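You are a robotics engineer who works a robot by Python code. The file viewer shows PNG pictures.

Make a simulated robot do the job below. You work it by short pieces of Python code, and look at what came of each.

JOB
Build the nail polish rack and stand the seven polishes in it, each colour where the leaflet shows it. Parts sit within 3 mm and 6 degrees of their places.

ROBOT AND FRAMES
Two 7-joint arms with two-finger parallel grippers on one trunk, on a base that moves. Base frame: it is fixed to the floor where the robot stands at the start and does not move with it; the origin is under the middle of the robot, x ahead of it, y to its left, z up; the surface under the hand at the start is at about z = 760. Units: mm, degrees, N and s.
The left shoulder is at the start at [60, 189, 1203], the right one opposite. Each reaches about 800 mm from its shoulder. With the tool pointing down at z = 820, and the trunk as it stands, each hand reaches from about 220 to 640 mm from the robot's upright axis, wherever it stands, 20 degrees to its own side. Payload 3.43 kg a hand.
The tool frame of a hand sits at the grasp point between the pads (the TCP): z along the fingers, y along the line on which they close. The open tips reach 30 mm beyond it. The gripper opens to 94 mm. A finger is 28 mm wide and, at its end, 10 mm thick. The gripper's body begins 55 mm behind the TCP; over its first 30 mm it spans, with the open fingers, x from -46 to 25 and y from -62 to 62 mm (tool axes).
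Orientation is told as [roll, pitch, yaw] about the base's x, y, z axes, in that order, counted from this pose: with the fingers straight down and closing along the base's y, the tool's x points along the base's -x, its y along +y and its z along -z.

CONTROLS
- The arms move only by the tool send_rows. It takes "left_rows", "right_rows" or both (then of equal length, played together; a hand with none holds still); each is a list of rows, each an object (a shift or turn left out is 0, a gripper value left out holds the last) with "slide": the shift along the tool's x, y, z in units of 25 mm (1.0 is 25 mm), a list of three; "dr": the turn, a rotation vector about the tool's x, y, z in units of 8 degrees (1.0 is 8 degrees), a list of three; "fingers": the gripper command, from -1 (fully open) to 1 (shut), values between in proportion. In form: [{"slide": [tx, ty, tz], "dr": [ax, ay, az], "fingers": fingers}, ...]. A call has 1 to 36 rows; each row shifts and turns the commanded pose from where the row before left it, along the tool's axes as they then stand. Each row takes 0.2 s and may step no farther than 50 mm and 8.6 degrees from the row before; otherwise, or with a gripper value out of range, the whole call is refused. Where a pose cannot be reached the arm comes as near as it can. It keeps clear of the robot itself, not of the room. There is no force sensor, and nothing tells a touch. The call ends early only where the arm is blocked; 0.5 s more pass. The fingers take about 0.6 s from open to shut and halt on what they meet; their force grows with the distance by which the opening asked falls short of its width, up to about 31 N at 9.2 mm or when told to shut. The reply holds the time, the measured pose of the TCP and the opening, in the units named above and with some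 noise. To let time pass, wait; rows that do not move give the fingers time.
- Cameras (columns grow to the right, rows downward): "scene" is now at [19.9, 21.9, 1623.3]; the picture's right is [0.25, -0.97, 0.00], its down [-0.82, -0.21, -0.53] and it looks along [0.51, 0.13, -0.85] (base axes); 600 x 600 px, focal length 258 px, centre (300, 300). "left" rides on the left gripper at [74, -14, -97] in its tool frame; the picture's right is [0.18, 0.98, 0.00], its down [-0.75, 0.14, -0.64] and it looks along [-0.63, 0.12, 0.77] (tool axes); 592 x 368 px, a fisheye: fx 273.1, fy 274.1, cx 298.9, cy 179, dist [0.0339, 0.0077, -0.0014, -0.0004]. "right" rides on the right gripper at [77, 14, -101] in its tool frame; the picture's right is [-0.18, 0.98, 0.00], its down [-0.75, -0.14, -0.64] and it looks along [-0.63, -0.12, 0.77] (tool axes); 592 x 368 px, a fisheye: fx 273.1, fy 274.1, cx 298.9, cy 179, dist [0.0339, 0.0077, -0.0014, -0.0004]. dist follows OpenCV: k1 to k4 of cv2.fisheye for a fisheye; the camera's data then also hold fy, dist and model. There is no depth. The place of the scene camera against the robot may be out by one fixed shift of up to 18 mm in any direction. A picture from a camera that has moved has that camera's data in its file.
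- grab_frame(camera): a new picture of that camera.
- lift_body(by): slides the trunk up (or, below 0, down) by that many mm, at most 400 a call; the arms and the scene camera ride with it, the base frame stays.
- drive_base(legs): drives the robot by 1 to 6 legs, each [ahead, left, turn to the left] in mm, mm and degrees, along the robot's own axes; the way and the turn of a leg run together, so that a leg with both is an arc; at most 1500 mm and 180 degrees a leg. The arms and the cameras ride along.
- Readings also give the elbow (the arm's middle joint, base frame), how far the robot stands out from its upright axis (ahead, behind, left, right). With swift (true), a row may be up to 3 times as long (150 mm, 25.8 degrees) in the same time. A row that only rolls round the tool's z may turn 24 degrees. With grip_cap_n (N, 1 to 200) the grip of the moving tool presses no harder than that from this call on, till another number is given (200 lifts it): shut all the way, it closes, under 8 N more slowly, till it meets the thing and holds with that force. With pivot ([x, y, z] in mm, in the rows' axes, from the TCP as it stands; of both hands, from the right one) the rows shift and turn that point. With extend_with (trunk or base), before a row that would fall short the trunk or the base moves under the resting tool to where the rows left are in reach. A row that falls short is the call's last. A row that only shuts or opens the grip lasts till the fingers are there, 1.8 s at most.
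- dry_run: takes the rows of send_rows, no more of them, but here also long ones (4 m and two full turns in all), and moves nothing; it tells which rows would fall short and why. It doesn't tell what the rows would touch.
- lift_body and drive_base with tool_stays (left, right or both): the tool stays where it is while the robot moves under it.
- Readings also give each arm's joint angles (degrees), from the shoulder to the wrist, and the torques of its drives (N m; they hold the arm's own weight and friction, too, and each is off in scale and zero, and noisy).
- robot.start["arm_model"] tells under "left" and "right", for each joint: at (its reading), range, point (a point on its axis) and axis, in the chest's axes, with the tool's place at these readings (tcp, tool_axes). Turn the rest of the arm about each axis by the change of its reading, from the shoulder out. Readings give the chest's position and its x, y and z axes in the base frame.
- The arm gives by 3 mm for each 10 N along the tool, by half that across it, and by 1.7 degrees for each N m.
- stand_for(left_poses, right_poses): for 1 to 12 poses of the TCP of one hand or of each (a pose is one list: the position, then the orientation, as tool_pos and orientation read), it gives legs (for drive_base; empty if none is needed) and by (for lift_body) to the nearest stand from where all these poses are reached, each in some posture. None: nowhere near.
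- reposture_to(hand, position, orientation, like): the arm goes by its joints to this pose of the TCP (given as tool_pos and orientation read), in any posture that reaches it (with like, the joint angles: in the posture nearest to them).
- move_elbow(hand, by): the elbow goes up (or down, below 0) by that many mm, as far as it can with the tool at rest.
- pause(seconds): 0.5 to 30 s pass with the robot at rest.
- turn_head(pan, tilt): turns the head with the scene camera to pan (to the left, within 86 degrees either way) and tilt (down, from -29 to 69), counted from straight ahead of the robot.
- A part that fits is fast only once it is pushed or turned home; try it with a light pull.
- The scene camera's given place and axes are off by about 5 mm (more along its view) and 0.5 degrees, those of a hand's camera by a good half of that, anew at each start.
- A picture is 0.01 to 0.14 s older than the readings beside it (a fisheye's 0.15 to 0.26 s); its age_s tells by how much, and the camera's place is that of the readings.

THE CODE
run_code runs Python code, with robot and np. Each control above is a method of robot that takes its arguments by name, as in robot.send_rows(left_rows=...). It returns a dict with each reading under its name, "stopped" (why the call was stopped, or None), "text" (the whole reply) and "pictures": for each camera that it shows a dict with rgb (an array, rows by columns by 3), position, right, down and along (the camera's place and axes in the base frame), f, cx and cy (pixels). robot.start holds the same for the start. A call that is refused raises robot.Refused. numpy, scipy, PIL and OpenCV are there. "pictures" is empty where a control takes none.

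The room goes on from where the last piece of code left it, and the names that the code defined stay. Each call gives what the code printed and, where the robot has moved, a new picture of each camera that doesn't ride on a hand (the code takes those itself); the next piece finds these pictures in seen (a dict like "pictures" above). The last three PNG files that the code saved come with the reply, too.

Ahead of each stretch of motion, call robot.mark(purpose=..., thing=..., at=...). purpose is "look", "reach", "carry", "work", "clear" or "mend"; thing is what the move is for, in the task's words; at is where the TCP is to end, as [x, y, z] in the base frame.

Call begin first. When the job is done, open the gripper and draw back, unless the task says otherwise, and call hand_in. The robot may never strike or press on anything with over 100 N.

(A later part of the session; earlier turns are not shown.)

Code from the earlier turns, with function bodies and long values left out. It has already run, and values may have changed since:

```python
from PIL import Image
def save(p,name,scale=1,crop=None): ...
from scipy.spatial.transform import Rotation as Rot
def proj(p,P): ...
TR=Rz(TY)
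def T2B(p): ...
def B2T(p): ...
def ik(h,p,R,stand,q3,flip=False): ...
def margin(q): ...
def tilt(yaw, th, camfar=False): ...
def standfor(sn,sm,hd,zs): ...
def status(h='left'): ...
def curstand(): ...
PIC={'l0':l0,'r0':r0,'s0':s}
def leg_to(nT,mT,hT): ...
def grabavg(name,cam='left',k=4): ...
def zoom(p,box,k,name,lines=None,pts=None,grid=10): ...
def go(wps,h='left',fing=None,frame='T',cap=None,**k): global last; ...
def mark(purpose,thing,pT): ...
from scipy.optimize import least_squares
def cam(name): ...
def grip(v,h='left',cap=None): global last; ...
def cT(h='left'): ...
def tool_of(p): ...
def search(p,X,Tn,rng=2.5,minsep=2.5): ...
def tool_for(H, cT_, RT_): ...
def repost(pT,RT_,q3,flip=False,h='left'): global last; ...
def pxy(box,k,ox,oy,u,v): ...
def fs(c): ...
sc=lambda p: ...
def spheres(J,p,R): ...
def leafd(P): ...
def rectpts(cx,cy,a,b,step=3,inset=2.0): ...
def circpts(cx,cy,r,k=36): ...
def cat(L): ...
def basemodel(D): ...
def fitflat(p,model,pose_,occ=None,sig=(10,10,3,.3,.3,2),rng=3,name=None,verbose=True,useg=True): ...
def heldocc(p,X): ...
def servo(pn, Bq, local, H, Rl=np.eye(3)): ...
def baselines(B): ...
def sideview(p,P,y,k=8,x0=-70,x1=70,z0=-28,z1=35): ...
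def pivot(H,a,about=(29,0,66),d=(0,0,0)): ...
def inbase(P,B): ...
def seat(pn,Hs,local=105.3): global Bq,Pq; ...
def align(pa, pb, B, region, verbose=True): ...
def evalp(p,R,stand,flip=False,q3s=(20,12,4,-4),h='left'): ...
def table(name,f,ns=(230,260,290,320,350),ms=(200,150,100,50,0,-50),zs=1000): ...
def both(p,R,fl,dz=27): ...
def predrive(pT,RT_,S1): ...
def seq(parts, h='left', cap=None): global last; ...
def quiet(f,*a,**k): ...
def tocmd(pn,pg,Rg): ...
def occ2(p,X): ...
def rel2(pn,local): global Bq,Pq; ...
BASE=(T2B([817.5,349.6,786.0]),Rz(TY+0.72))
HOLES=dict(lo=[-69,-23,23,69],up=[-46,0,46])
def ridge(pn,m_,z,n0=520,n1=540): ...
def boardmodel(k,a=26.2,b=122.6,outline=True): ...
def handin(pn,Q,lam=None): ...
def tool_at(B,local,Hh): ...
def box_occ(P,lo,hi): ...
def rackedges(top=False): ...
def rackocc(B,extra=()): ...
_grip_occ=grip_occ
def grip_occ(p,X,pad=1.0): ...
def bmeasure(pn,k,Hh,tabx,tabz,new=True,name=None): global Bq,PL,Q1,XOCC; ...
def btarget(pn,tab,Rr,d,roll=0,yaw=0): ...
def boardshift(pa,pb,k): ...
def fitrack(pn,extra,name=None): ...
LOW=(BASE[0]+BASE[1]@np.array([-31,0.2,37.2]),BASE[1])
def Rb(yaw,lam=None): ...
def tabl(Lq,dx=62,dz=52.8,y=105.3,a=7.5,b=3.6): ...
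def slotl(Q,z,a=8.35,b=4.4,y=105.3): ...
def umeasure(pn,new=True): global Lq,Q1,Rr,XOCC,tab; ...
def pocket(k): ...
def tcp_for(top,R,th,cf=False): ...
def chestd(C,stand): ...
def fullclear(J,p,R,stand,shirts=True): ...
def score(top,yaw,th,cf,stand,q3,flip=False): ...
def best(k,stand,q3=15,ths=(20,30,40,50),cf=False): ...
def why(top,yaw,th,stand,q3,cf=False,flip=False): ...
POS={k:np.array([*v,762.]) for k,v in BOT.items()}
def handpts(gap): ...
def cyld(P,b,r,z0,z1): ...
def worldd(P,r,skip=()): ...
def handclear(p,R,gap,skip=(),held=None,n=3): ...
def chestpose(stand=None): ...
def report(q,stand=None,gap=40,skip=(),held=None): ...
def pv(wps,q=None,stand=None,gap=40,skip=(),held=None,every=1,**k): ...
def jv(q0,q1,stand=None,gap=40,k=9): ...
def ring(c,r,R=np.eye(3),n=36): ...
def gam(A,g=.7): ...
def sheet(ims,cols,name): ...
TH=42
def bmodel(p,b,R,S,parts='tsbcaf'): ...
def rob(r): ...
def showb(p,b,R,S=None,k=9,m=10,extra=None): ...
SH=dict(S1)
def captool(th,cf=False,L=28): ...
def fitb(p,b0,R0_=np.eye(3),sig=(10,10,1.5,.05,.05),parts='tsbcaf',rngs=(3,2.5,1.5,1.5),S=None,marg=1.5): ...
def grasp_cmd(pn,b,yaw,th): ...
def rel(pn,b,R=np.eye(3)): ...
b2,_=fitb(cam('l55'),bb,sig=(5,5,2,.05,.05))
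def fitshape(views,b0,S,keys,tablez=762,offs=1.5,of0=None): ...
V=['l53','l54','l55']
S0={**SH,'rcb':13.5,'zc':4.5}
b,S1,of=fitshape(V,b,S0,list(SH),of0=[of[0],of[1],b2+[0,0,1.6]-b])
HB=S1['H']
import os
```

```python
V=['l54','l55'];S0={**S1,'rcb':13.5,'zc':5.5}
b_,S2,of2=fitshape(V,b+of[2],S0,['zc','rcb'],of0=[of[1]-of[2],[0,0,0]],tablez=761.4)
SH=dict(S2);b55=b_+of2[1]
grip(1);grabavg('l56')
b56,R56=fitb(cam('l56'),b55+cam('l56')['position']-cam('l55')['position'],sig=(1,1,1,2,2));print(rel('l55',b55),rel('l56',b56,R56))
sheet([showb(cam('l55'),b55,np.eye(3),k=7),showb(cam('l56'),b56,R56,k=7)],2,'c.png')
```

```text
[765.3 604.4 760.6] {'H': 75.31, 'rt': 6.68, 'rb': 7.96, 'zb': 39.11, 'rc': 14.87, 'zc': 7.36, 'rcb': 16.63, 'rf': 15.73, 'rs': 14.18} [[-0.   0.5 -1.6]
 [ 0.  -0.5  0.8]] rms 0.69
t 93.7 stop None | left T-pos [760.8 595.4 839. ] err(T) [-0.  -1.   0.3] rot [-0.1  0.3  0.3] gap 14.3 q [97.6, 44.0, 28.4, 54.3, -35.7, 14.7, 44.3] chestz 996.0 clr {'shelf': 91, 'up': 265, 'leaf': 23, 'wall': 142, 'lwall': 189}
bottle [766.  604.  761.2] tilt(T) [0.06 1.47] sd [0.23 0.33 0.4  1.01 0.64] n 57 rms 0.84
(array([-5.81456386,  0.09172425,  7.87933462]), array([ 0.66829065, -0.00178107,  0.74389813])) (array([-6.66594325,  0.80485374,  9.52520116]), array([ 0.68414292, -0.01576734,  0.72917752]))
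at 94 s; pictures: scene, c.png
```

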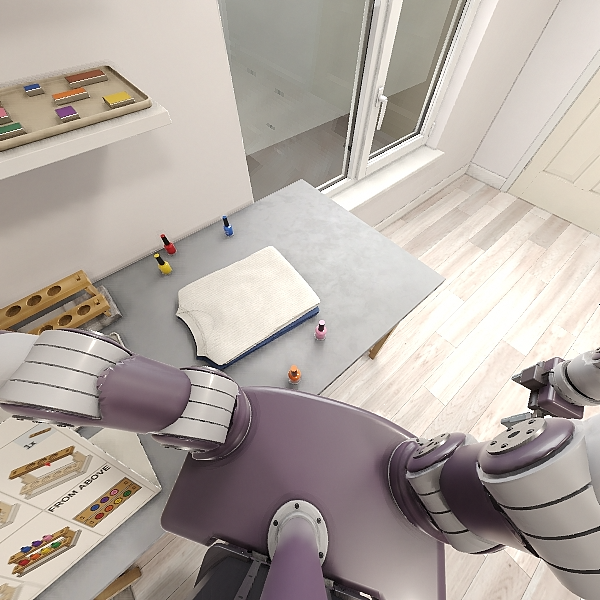

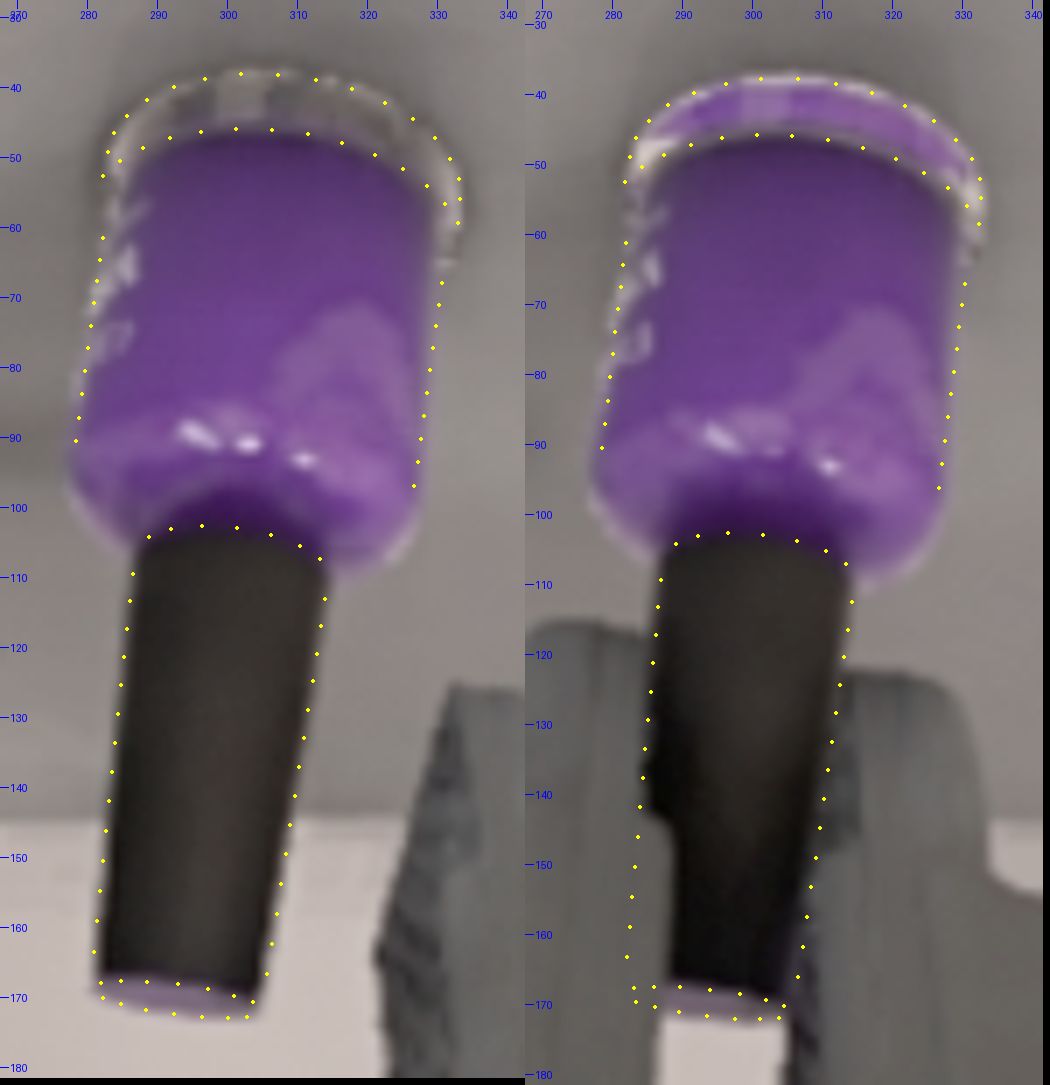

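```python
HELD=rel('l55',b55);HELD=(HELD[0]*[1,0,1],HELD[1]);POS.pop('purple')
def opts(k,stand,th,q3,yaws,skip=()):
    out=[]
    for yaw in yaws:
        R=tilt(yaw,th);p=tcp_for(POS[k]+[0,0,HB],R,th);v=[]
        for pp in(p,p-R[:,2]*60+[0,0,10]):
            r=ik('left',pp,R,stand,q3)
            if r is None: v=None;break
            c=fullclear(r[1],pp,R,stand);c.pop('shirt');c.pop('table');h=handclear(pp,R,36,(k,*skip),n=1);c.update(h);c['jnt']=margin(r[0])*3;kk=min(c,key=c.get);v.append((c[kk],kk,r[0]))
        if v: m=min(v,key=lambda a:a[0]);out.append(f"{yaw}:{m[1]}{m[0]:.0f}[J4 {v[0][2][3]:.0f} J5 {v[0][2][4]:.0f} J6 {v[0][2][5]:.0f}]")
    print(' ',k,th,' '.join(out))
for sn,sm,hd in((200,150,-55),(200,190,-55),(180,180,-55)):
    st=standfor(sn,sm,hd,996);print(st)
    opts('blue',st,42,25,(-45,-28,-10));opts('pink',st,40,45,(-130,-110,-90,-40,-20));opts('orange',st,25,50,(-130,-110,-90,-40,-10),('pink',));opts('red',st,35,25,(-25,-10,5),('yellow',));opts('yellow',st,35,25,(-25,-10,5))
    for k,th in(('purple',42),('blue',42),('pink',40),('red',35),('orange',25),('yellow',35)):
        R=tilt(15,th);pp=tcp_for(pocket(k)+[0,0,HB+8],R,th);r=ik('left',pp,R,st,25);print('   place',k,report(r[0],st,14) if r else None)
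```

```text
(13, 90, -55, 996)
  blue 42 
  pink 40 -130:jnt2[J4 102 J5 64 J6 45] -110:jnt18[J4 114 J5 90 J6 36] -90:jnt-8[J4 123 J5 126 J6 29] -40:jnt-5[J4 122 J5 -120 J6 30] -20:jnt22[J4 112 J5 -85 J6 37]
  orange 25 -130:jnt-46[J4 127 J5 50 J6 34] -110:jnt-74[J4 134 J5 65 J6 26] -90:jnt-105[J4 139 J5 87 J6 17] -40:jnt-110[J4 140 J5 -92 J6 16] -10:jnt-64[J4 131 J5 -59 J6 29]
  red 35 
  yellow 35 -25:shirt41[J4 54 J5 27 J6 25] -10:shirt41[J4 56 J5 2 J6 20] 5:shirt41[J4 54 J5 -25 J6 24]
   place purple [838. 347. 956.] q[73 40 25 41  4 31 -5] shelf 38 leaf 76 chest 268 {'rack': 57, 'wall': 67, 'table': 165}
   place blue [838. 393. 956.] q[ 77  45  25  31   8  37 -12] shelf 43 leaf 43 chest 271 {'rack': 57, 'wall': 68, 'table': 165}
   place pink [840. 301. 957.] q[68 39 25 44 -2 33  4] shelf 31 leaf 96 chest 263 {'rack': 57, 'wall': 66, 'table': 165}
   place red [778. 416. 911.] q[ 82  39  25  49  13  32 -21] shelf 72 leaf 62 chest 273 {'rack': 28, 'table': 119, 'tray': 125}
   place orange [781. 371. 912.] q[77 42 25 40  4 48 -9] shelf 50 leaf 58 chest 271 {'rack': 25, 'table': 118, 'tray': 124}
   place yellow [779. 324. 911.] q[72 32 25 64  3 24 -5] shelf 65 leaf 106 chest 265 {'rack': 28, 'table': 119, 'tray': 125}
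(13, 130, -55, 996)
  blue 42 
  pink 40 -130:jnt6[J4 95 J5 64 J6 45] -110:shirt23[J4 107 J5 89 J6 34] -90:jnt7[J4 115 J5 127 J6 26] -40:jnt14[J4 113 J5 -111 J6 28] -20:shirt29[J4 103 J5 -78 J6 38]
  orange 25 -130:jnt-31[J4 121 J5 52 J6 32] -110:jnt-57[J4 127 J5 68 J6 24] -90:jnt-81[J4 133 J5 92 J6 14] -40:jnt-76[J4 132 J5 -84 J6 16] -10:jnt-37[J4 122 J5 -55 J6 30]
  red 35 
  yellow 35 -25:shirt41[J4 51 J5 21 J6 25] -10:shirt41[J4 53 J5 -5 J6 22] 5:shirt41[J4 50 J5 -27 J6 28]
   place purple [838. 347. 956.] q[69 38 25 47 -2 29  3] shelf 35 leaf 76 chest 264 {'rack': 57, 'wall': 67, 'table': 165}
   place blue [838. 393. 956.] q[73 41 25 40  4 32 -6] shelf 38 leaf 55 chest 268 {'rack': 57, 'wall': 68, 'table': 165}
   place pink [840. 301. 957.] q[64 37 25 48 -8 31 12] shelf 29 leaf 89 chest 259 {'rack': 57, 'wall': 66, 'table': 165}
   place red [778. 416. 911.] q[ 78  36  25  57  10  28 -15] shelf 68 leaf 75 chest 271 {'rack': 28, 'table': 119, 'tray': 125}
   place orange [781. 371. 912.] q[73 39 25 47  2 44 -4] shelf 46 leaf 65 chest 267 {'rack': 25, 'table': 118, 'tray': 124}
   place yellow [779. 324. 911.] q[68 30 25 67 -4 22  5] shelf 63 leaf 105 chest 260 {'rack': 28, 'table': 119, 'tray': 125}
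(-7, 120, -55, 996)
  blue 42 
  pink 40 -130:jnt-1[J4 93 J5 61 J6 47] -110:shirt23[J4 105 J5 84 J6 35] -90:jnt9[J4 115 J5 120 J6 27] -40:jnt10[J4 114 J5 -118 J6 27] -20:shirt29[J4 105 J5 -83 J6 36]
  orange 25 -130:jnt-25[J4 119 J5 48 J6 34] -110:jnt-51[J4 126 J5 63 J6 26] -90:jnt-76[J4 132 J5 84 J6 16] -40:jnt-82[J4 133 J5 -92 J6 14] -10:jnt-44[J4 124 J5 -59 J6 28]
  red 35 
  yellow 35 -25:shirt41[J4 42 J5 20 J6 30] -10:shirt41[J4 44 J5 -2 J6 26] 5:shirt41[J4 41 J5 -22 J6 31]
   place purple [838. 347. 956.] q[69 44 25 34 -1 35  2] shelf 42 leaf 54 chest 262 {'rack': 58, 'wall': 67, 'table': 165}
   place blue [838. 393. 956.] q[74 49 25 24  4 40 -6] shelf 48 leaf 21 chest 265 {'rack': 57, 'wall': 68, 'table': 165}
   place pink [840. 301. 957.] q[64 43 25 35 -6 37  9] shelf 36 leaf 71 chest 257 {'rack': 57, 'wall': 66, 'table': 165}
   place red [778. 416. 911.] q[ 78  41  25  47   9  33 -14] shelf 74 leaf 54 chest 270 {'rack': 28, 'table': 119, 'tray': 125}
   place orange [781. 371. 912.] q[73 45 25 34  2 51 -4] shelf 54 leaf 40 chest 265 {'rack': 25, 'table': 118, 'tray': 124}
   place yellow [779. 324. 911.] q[68 35 25 59 -2 26  3] shelf 68 leaf 92 chest 261 {'rack': 28, 'table': 119, 'tray': 125}
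at 94 s; pictures: none, as the robot has not moved
```

```python
R1=standfor(215,150,-55,996);print(R1,curstand())
p,R=cT()
wps=[(p+[-4,-6,40],R,20),(np.array([742,530,935.]),tilt(45,TH)),(np.array([752,400,972.]),tilt(22,TH))]
qa=pv(wps,gap=14,held=HELD,v=40)
Rp=tilt(15,TH);hv=tcp_for(pocket('purple')+[0,0,HB+8],Rp,TH)
print('after riding back');print(report(qa,R1,14,held=HELD))
qb=pv([(hv,Rp)],q=qa,stand=R1,gap=14,held=HELD)
```

```text
(28, 90, -55, 996) (np.float64(116.82762738793078), np.float64(81.0843725936558), -54.96, np.float64(996.0))
0 [760. 595. 848.] q[ 97  43  28  55 -35  15  43] shelf 87 leaf 28 chest 262 {'table': 8, 'tray': 51, 'rack': 51} 
1 [758. 592. 866.] q[ 97  41  26  58 -33  16  41] shelf 79 leaf 38 chest 265 {'table': 26, 'tray': 50, 'rack': 65} 
2 [755. 581. 887.] q[ 97  37  26  62 -30  16  37] shelf 72 leaf 54 chest 268 {'table': 47, 'tray': 52, 'rack': 75} 
3 [748. 554. 912.] q[ 96  31  25  71 -23  13  28] shelf 63 leaf 81 chest 271 {'tray': 64, 'table': 72, 'rack': 76} 
4 [742. 526. 936.] q[ 96  26  22  79 -13  12  15] shelf 57 leaf 103 chest 275 {'rack': 59, 'tray': 81, 'table': 96} 
5 [745. 490. 946.] q[94 22 21 85  2 10 -3] shelf 54 leaf 119 chest 277 {'rack': 46, 'tray': 92, 'table': 106} 
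6 [748. 454. 957.] q[ 92  16  24  88  18  11 -21] shelf 52 leaf 134 chest 275 {'rack': 49, 'tray': 102, 'table': 117} 
7 [751. 418. 967.] q[ 89  10  29  88  28  13 -35] shelf 49 leaf 136 chest 272 {'rack': 51, 'tray': 113, 'table': 127} 
8 [752. 400. 972.] q[ 88   7  31  88  32  14 -39] shelf 47 leaf 136 chest 271 {'rack': 52, 'tray': 119, 'table': 132} 
after riding back
[662. 411. 973.] q[ 88   7  31  88  32  14 -39] shelf 114 leaf 82 chest 271 {'leaf': 81, 'rack': 102, 'tray': 110}
0 [680. 405. 971.] q[ 86  10  29  87  28  14 -35] shelf 101 leaf 91 chest 273 {'rack': 89, 'leaf': 97, 'tray': 108} 
1 [715. 392. 968.] q[ 83  17  24  84  21  14 -26] shelf 77 leaf 106 chest 277 {'rack': 69, 'tray': 105, 'table': 128} 
2 [750. 379. 964.] q[ 80  24  20  79  15  16 -19] shelf 59 leaf 119 chest 279 {'rack': 50, 'tray': 111, 'table': 124} 
3 [785. 366. 961.] q[ 77  31  17  72  10  19 -13] shelf 43 leaf 125 chest 280 {'rack': 18, 'wall': 120, 'table': 121} 
4 [821. 354. 957.] q[74 38 13 64  6 23 -9] shelf 33 leaf 106 chest 280 {'rack': 10, 'wall': 85, 'table': 117} 
5 [838. 347. 956.] q[73 42 11 60  5 25 -7] shelf 30 leaf 95 chest 279 {'rack': 8, 'wall': 67, 'table': 116}
at 94 s; pictures: none, as the robot has not moved
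```

```python
mark('carry','purple polish',hv+[0,0,-18])
wps=[(p+[-4,-6,40],R,20),(np.array([742,530,935.]),tilt(45,TH)),(np.array([765,385,970.]),tilt(18,TH))]
go(wps,v=40)
last=robot.drive_base(legs=[leg_to(R1[0],R1[1],-55)],tool_stays='left');print(last['stopped']);status();print(curstand())
grabavg('l57');save(PIC['l57'],'a.png',3)
```

```text
t 96.1 stop None | left T-pos [766.1 386.1 971.9] err(T) [1.1 1.1 1.9] rot [-0.2 -0.1  0. ] gap 14.3 q [86.9, 6.3, 33.6, 85.7, 35.7, 16.1, -44.8] chestz 995.9 clr {'shelf': 43, 'up': 181, 'leaf': 136, 'wall': 172, 'lwall': 364}
None
t 98.8 stop None | left T-pos [765.2 386.1 970.9] err(T) [0.2 1.1 0.9] rot [-0.1 -0.1  0. ] gap 14.3 q [80.4, 25.1, 20.2, 74.3, 15.4, 19.2, -19.8] chestz 996.0 clr {'shelf': 47, 'up': 205, 'leaf': 125, 'wall': 173, 'lwall': 363}
(np.float64(30.526096142864674), np.float64(90.39274005293002), -55.16, np.float64(996.0))
at 99 s; pictures: scene, a.png
```

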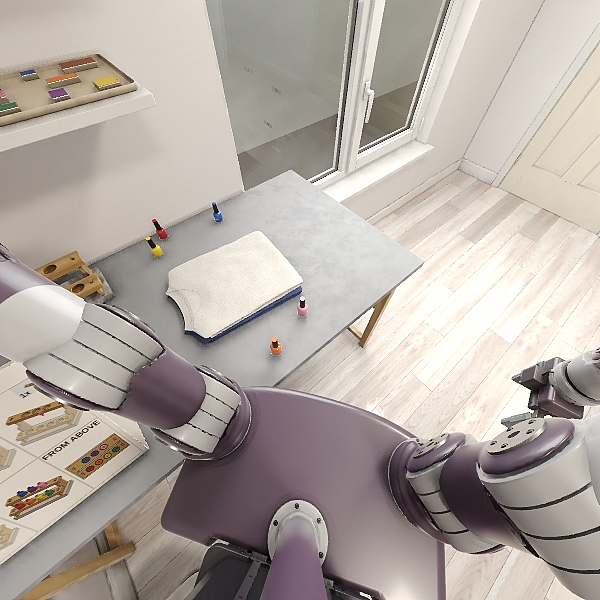

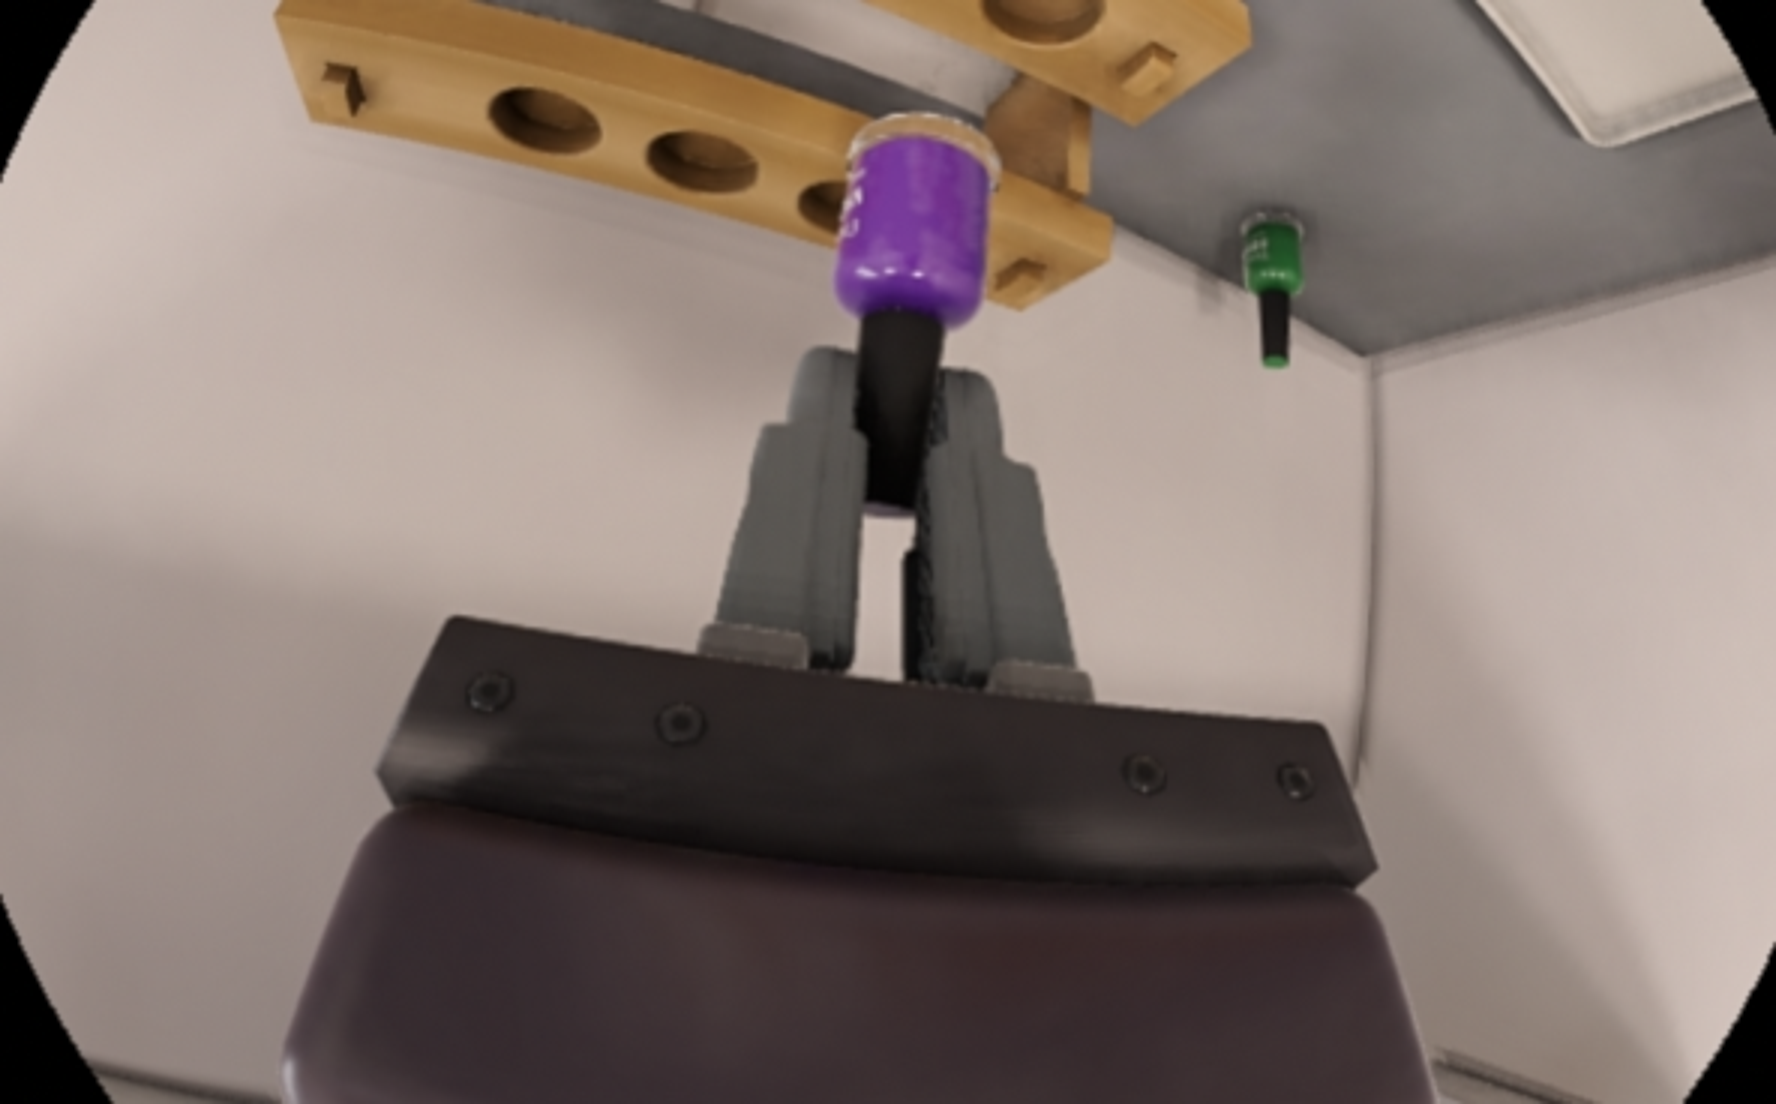

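```python
print(HOLES)
def bottle_occ(b,R=np.eye(3),pad=1.5):
    def f(p,X):
        o=R.T@(p['position']-b);Q=(X-b)@R;t=np.linspace(0.3,1,141)[None,:,None];P=o+(Q-o)[:,None]*t;r=np.hypot(P[...,0],P[...,1]);z=P[...,2]
        return (((r<15.6+pad)&(z>-pad)&(z<37+pad))|((r<8+pad)&(z>30)&(z<76+pad))).any(1)
    return f
def sidemodel(k,r=16.1,a=26.2,b=122.6):
    L=[circpts(0,y,r) for y in HOLES[k]]+[rectpts(0,0,a,b,4)]
    y=np.arange(-95,96,5.);L.append((np.c_[-a+0*y,y,-15.3+0*y],np.tile([0,1.,0],(len(y),1))));return cat(L)
def heldpose(pn):
    tp,tR=tool_of(cam(pn));ax=-(tR@HELD[1]);b=tp+tR@HELD[0]-ax*HB;v=np.cross([0,0,1],ax);return b,Rot.from_rotvec(v).as_matrix()
UP=(BASE[0]+BASE[1]@np.array([31,0,83.]),BASE[1])
hb=heldpose('l57');XOCC=[bottle_occ(*hb)]
U57=fitflat(cam('l57'),sidemodel('up'),UP,sig=(4,4,2,.3,.3,.5),name='fit.png');XOCC=[]
A=gam(cam('l57'));pc=lambda Q,y,z=0:Q[0]+Q[1]@np.array([0,y,z])
zoom(A,(155,15,265,75),16,'a.png',lines=[ring(pc(U57,y),16.1,U57[1]) for y in(0,-46)]+[(ring(pc(U57,y,-10),16.1,U57[1]),(0,255,0)) for y in(0,-46)])
zoom(A,(155,15,265,75),16,'b.png')
```

```text
{'lo': [-69, -23, 23, 69], 'up': [-46, 0, 46]}
flat [846.74 351.59 868.08] [ 0.26 -0.01  0.94] sd [0.16 0.07 0.1  0.06 0.1  0.11] 227 rms 0.51
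at 99 s; pictures: fit.png, a.png, b.png
```

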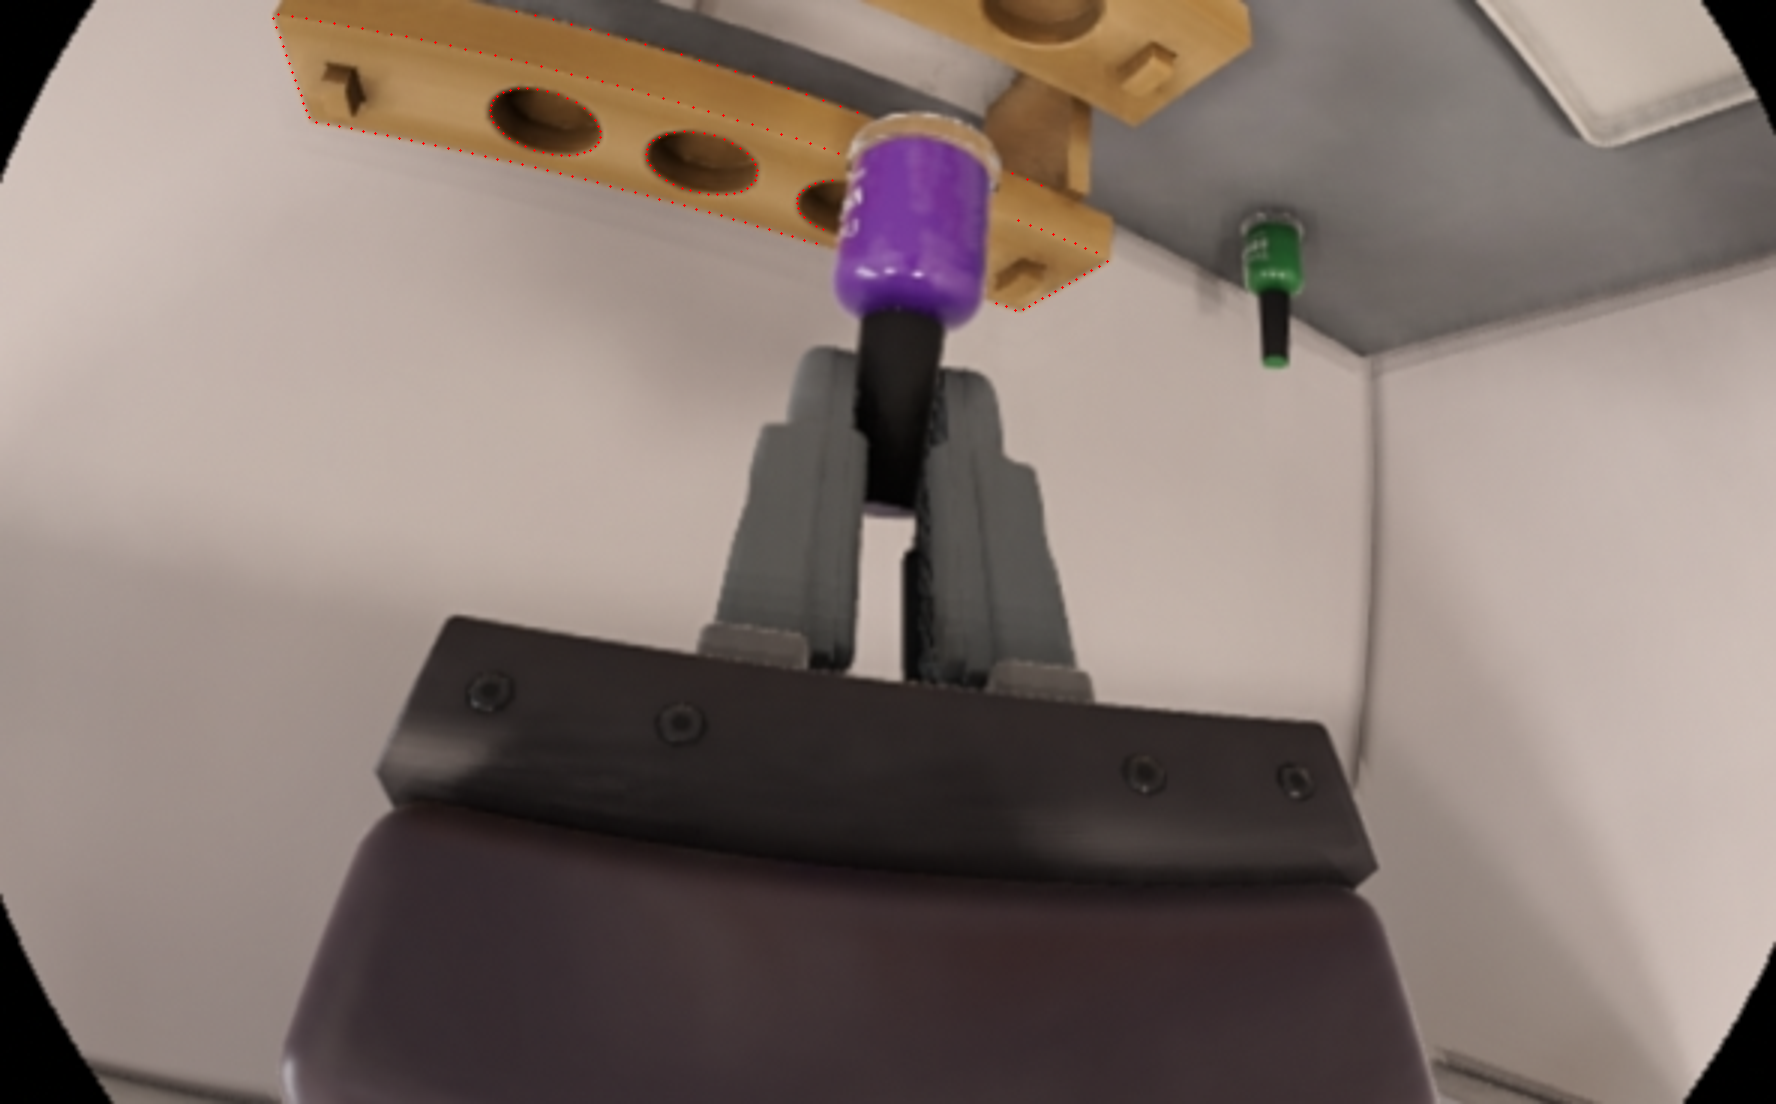

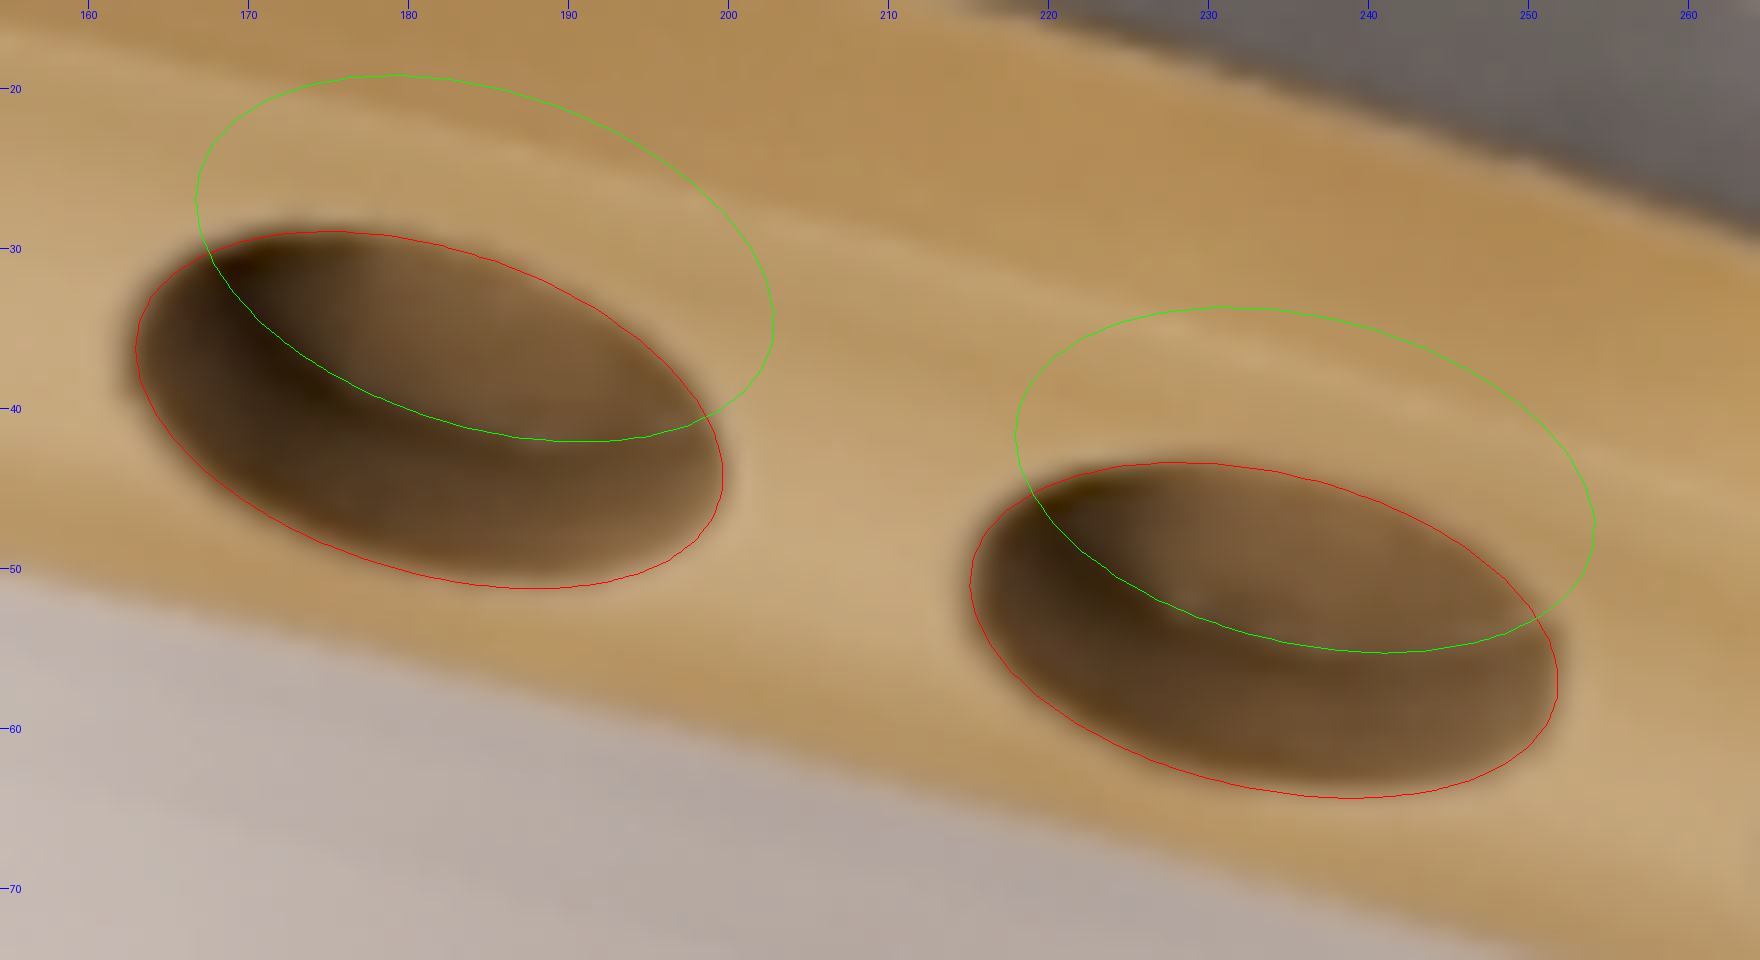

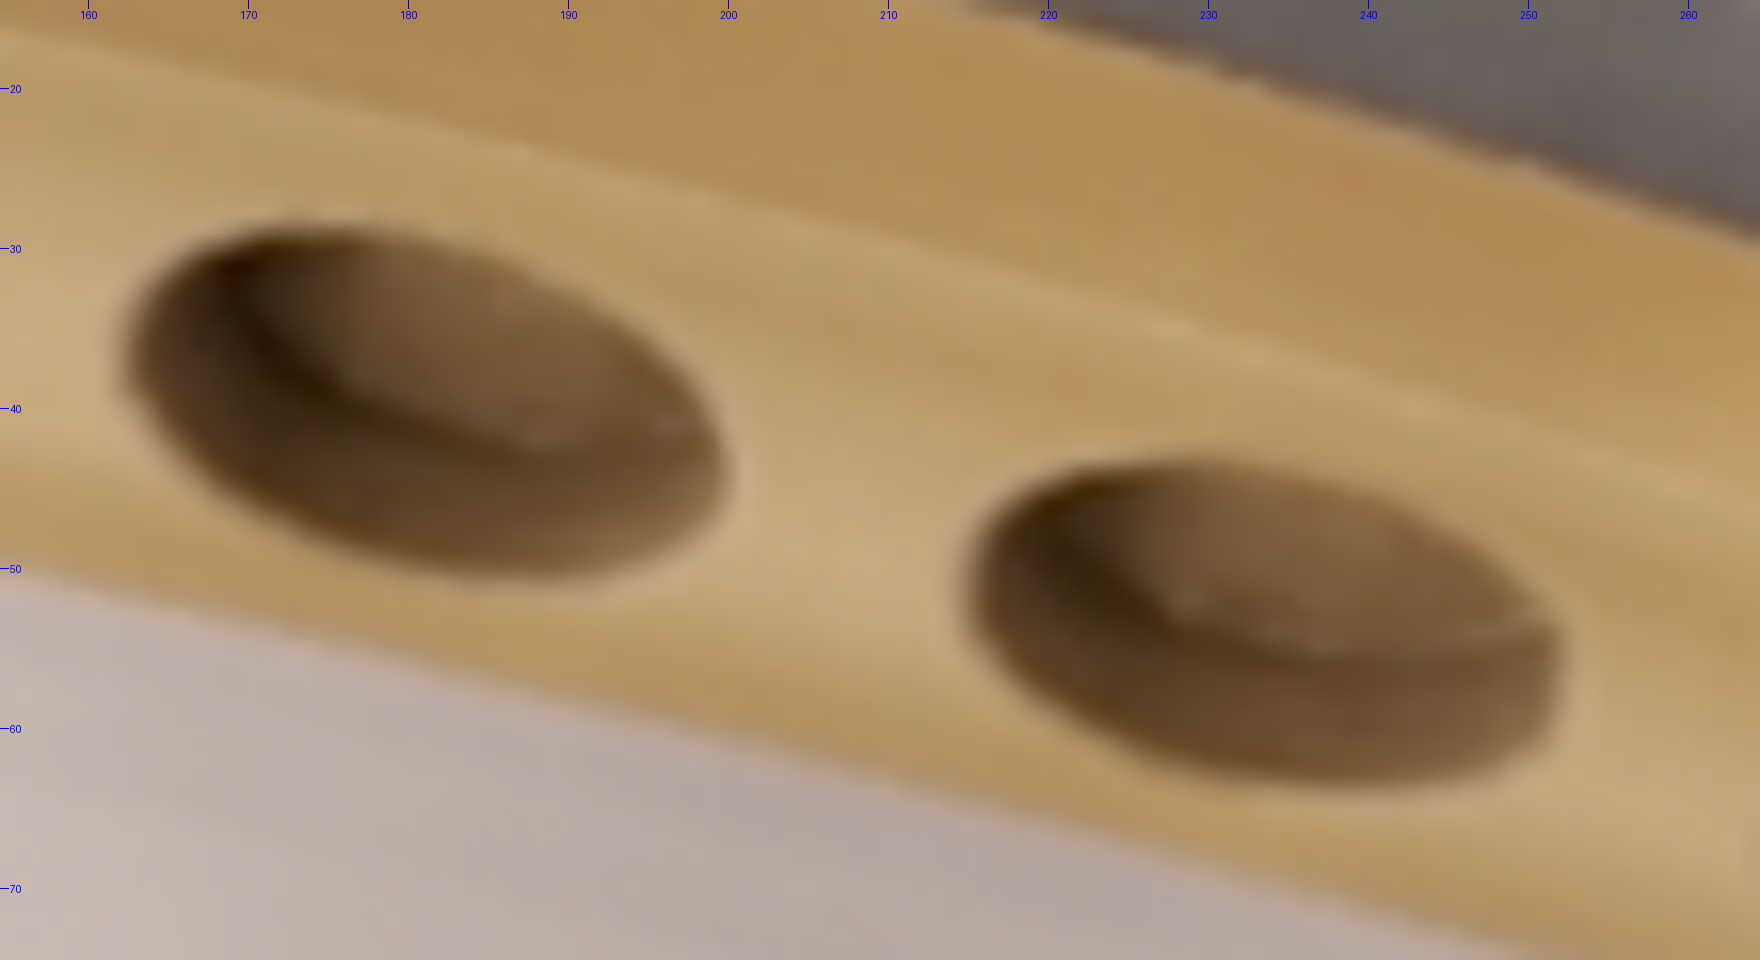

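```python
def standing_occ(): return [bottle_occ(T2B(b)) for k,b in POS.items() if b[2]>790]
def place_cmd(pn,Q,y,dz,yaw,d=(0,0)):
    ax=HELD[1];th=np.degrees(np.arctan2(ax[0],ax[2]));R=TR@tilt(yaw,th);v=np.cross(R@ax,[0,0,-1.]);R=Rot.from_rotvec(v).as_matrix()@R
    tgt=Q[0]+Q[1]@np.array([d[0],y+d[1],0])+[0,0,dz];return tocmd(pn,tgt-R@(HELD[0]+ax*HB),R)
def pmeasure(pn,k,y,new=True,show=True):
    global XOCC,QB
    if new: grabavg(pn)
    hb=heldpose(pn);XOCC=[bottle_occ(*hb)]+standing_occ();P0=UP if k=='up' else LOW
    QB=fitflat(cam(pn),sidemodel(k),P0,sig=(4,4,2,.3,.3,.5),rng=4,name='fit.png');XOCC=[]
    c=QB[0]+QB[1]@np.array([0,y,0]);print('foot - pocket',((hb[0]-c)@QB[1]).round(2),'torq',last['left_joint torques'])
    if show:
        A=gam(cam(pn));uv=proj(A,c).astype(int);box=(uv[0]-45,max(uv[1]-35,0),uv[0]+45,max(uv[1]-35,0)+80)
        sheet([zoom(A,box,10,None),zoom(A,box,10,None,lines=[ring(c,16.1,QB[1]),(ring(hb[0],15.4,hb[1]),(0,255,0))])],2,'a.png')
    return QB
hv=place_cmd('l57',U57,0,5,15);print(hv[0])
up=(hv[0]+[-22,8,9],hv[1])
pv([up,(hv[0],hv[1],10)],gap=14,held=HELD,v=30)
go([up,(hv[0],hv[1],10)],v=30)
pmeasure('l58','up',0)
```

```text
[838.05251353 348.09596816 948.36421958]
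0 [777. 378. 967.] q[ 79  28  19  72  13  20 -17] shelf 43 leaf 127 chest 281 {'rack': 29, 'tray': 126, 'table': 127} 
1 [800. 365. 961.] q[ 77  32  17  68  10  21 -14] shelf 37 leaf 119 chest 280 {'rack': 14, 'wall': 106, 'table': 121} 
2 [818. 355. 956.] q[ 75  36  16  64   8  22 -11] shelf 34 leaf 108 chest 279 {'rack': 9, 'wall': 87, 'table': 116} 
3 [826. 352. 953.] q[ 74  38  15  63   7  23 -10] shelf 34 leaf 102 chest 278 {'rack': 6, 'wall': 79, 'table': 113} 
4 [834. 350. 950.] q[74 40 14 61  6 23 -8] shelf 34 leaf 97 chest 277 {'rack': 3, 'wall': 71, 'table': 110} 
5 [838. 348. 948.] q[74 41 14 60  5 24 -7] shelf 34 leaf 94 chest 277 {'rack': 1, 'wall': 67, 'table': 108} 
t 101.0 stop None | left T-pos [835.5 349.4 949.9] err(T) [-2.6  1.3  1.5] rot [-0.3 -0.1  0.1] gap 14.3 q [74.0, 39.5, 14.3, 60.9, 6.6, 23.3, -8.8] chestz 996.0 clr {'shelf': 34, 'up': 214, 'leaf': 98, 'wall': 103, 'lwall': 397}
flat [845.01 351.99 868.68] [ 0.26 -0.49  0.83] sd [0.13 0.06 0.1  0.06 0.11 0.09] 204 rms 0.74
foot - pocket [ 0.19 -1.01  4.86] torq [1.1, -17.53, -14.4, -6.82, 0.0, -0.69, 0.17]
at 101 s; pictures: scene, fit.png, a.png
```

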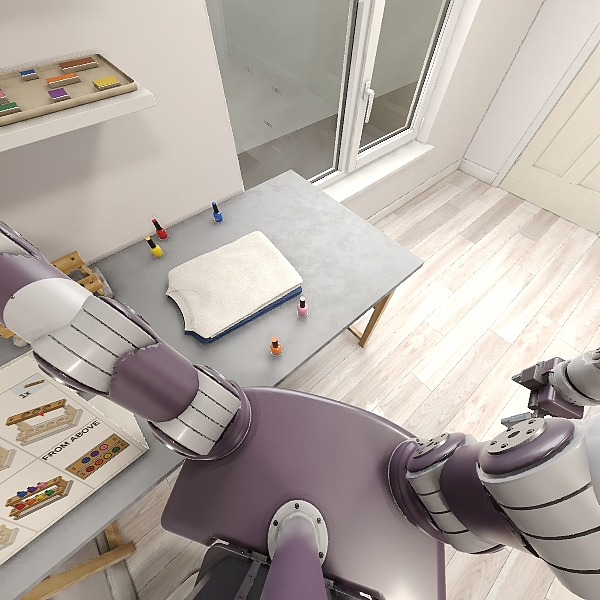

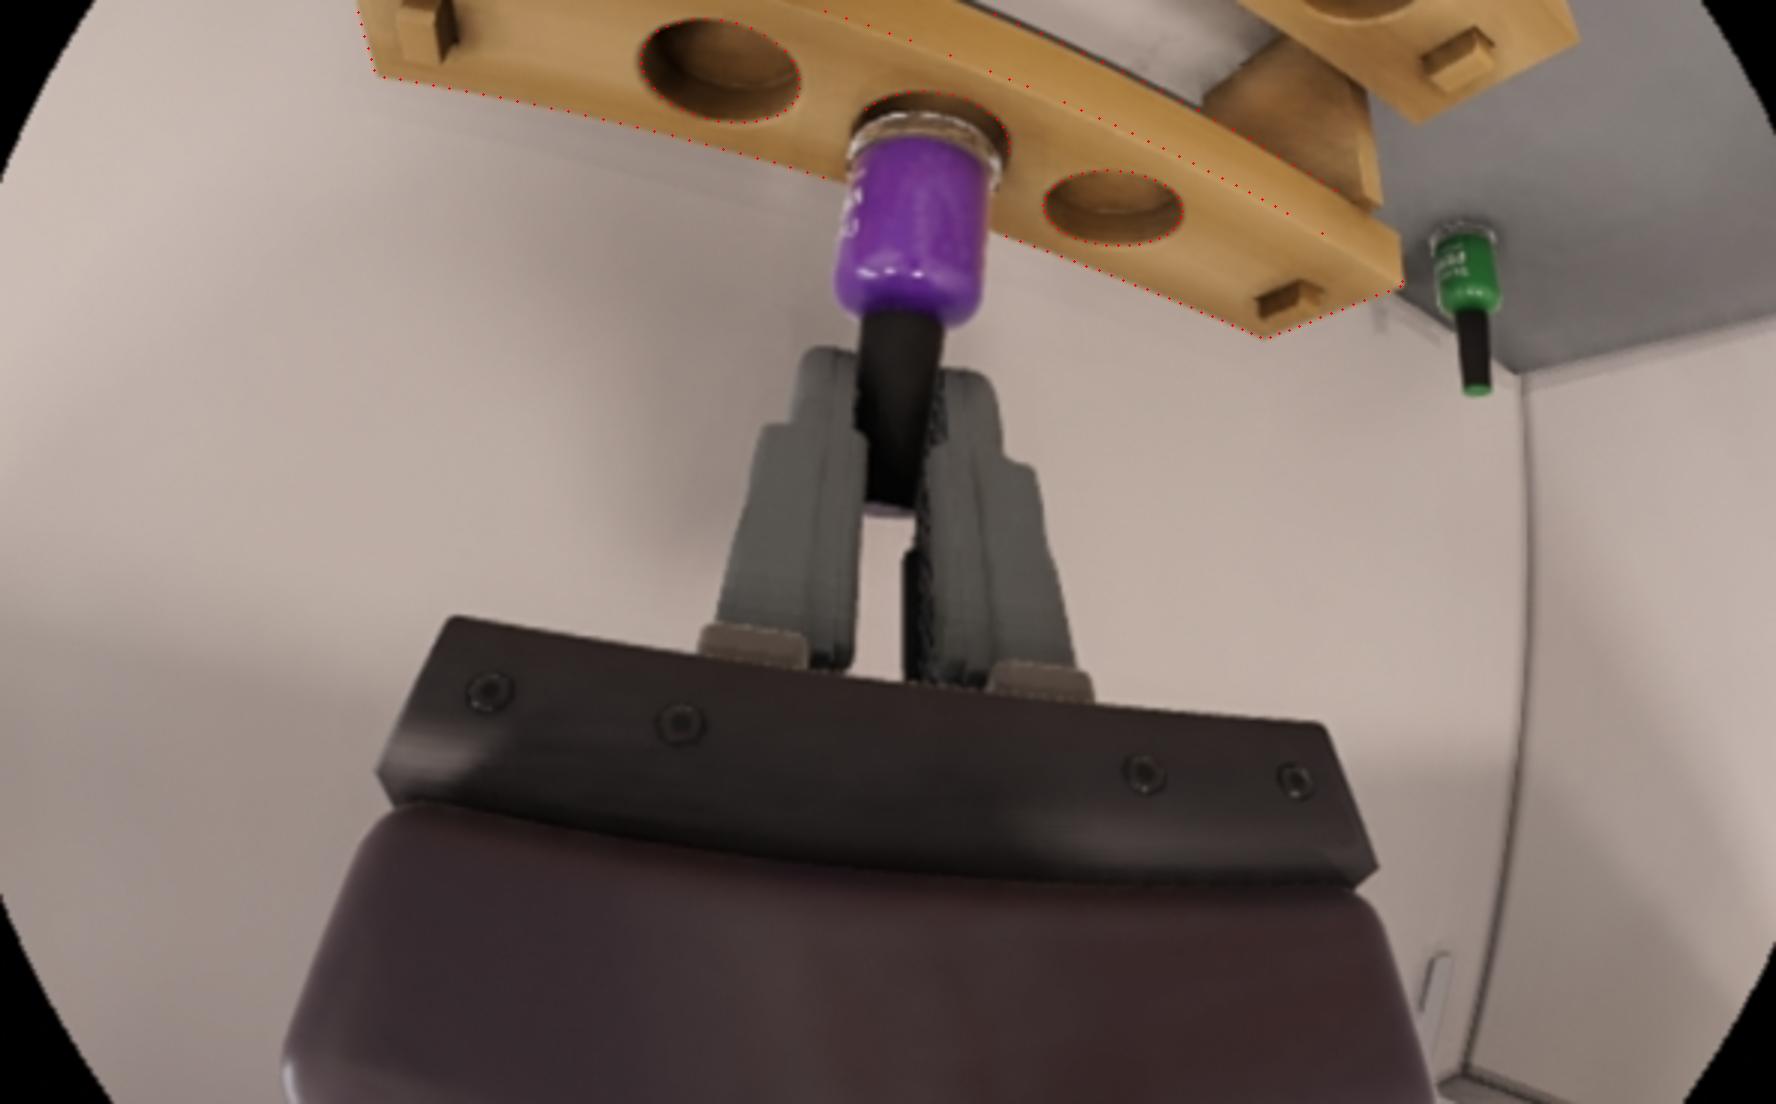

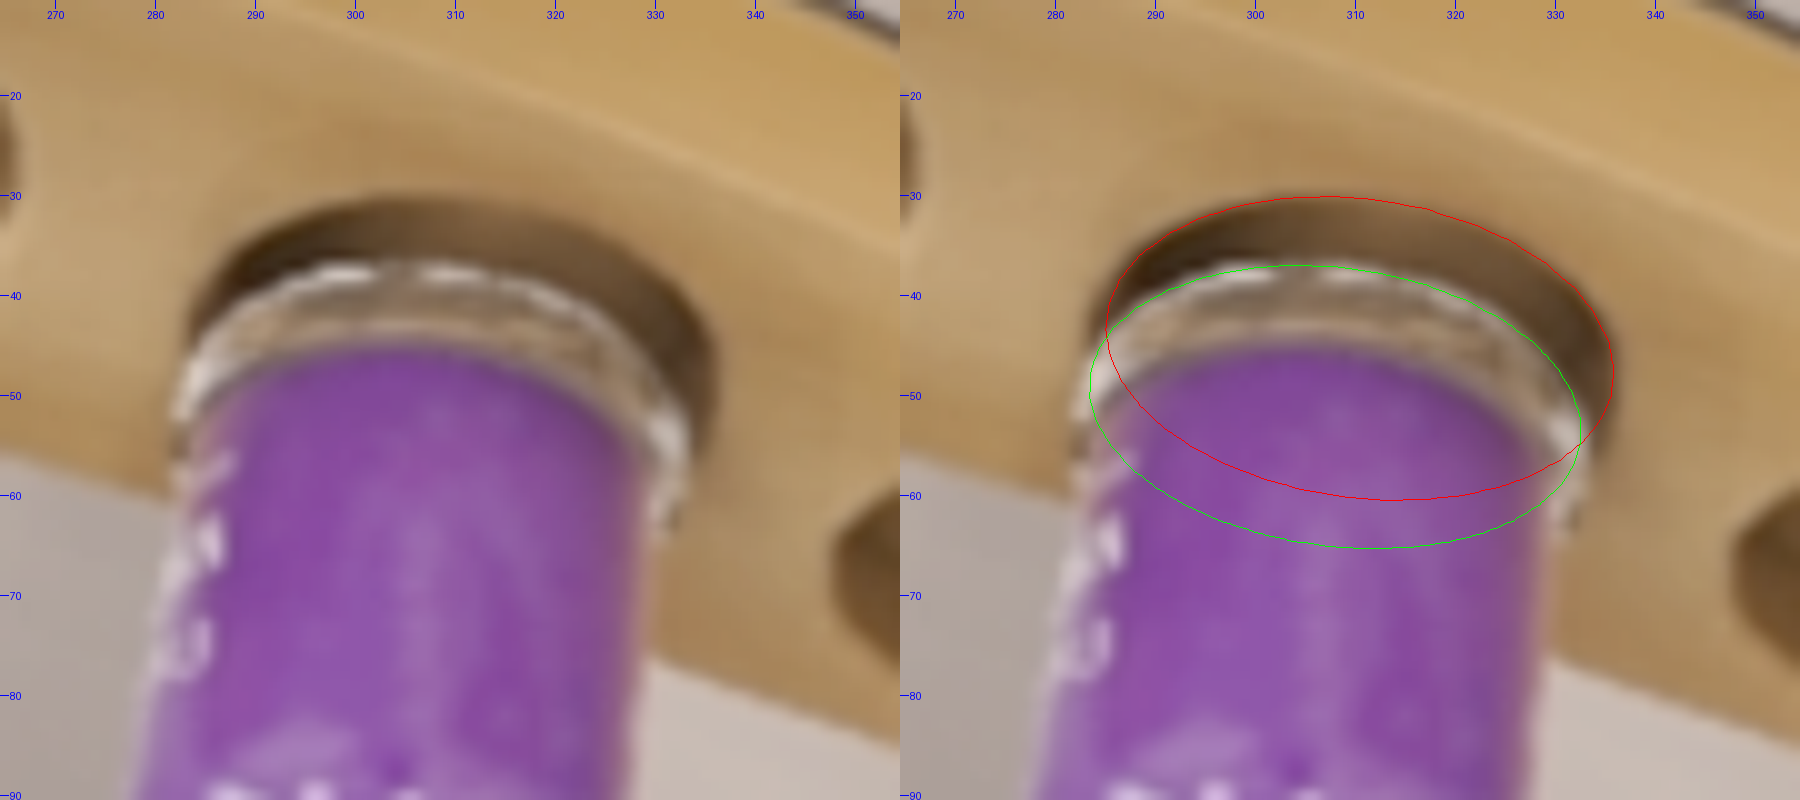

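```python
w0=place_cmd('l58',QB,0,3,15);w1=place_cmd('l58',QB,0,-3,15);print(cT()[0],w0[0],w1[0])
go([(*w0,1.5),(*w1,2)],ease=False)
pmeasure('l59','up',0)
```

```text
[838.05251353 348.09596816 948.36421958] [838.14604945 348.94726193 946.5348987 ] [838.14604945 348.94726193 940.5348987 ]
t 102.5 stop None | left T-pos [836.6 349.3 942. ] err(T) [-1.6  0.4  1.5] rot [-0.1  0.2  0.1] gap 14.3 q [73.8, 40.4, 14.5, 60.5, 5.5, 23.0, -8.0] chestz 996.0 clr {'shelf': 38, 'up': 218, 'leaf': 94, 'wall': 101, 'lwall': 397}
flat [847.62 351.62 868.11] [ 0.25 -0.08  0.84] sd [0.11 0.07 0.08 0.05 0.11 0.08] 203 rms 0.81
foot - pocket [-1.07  0.18 -3.02] torq [1.22, -18.44, -14.24, -6.51, 0.19, -0.83, 0.09]
at 102 s; pictures: scene, fit.png, a.png
```

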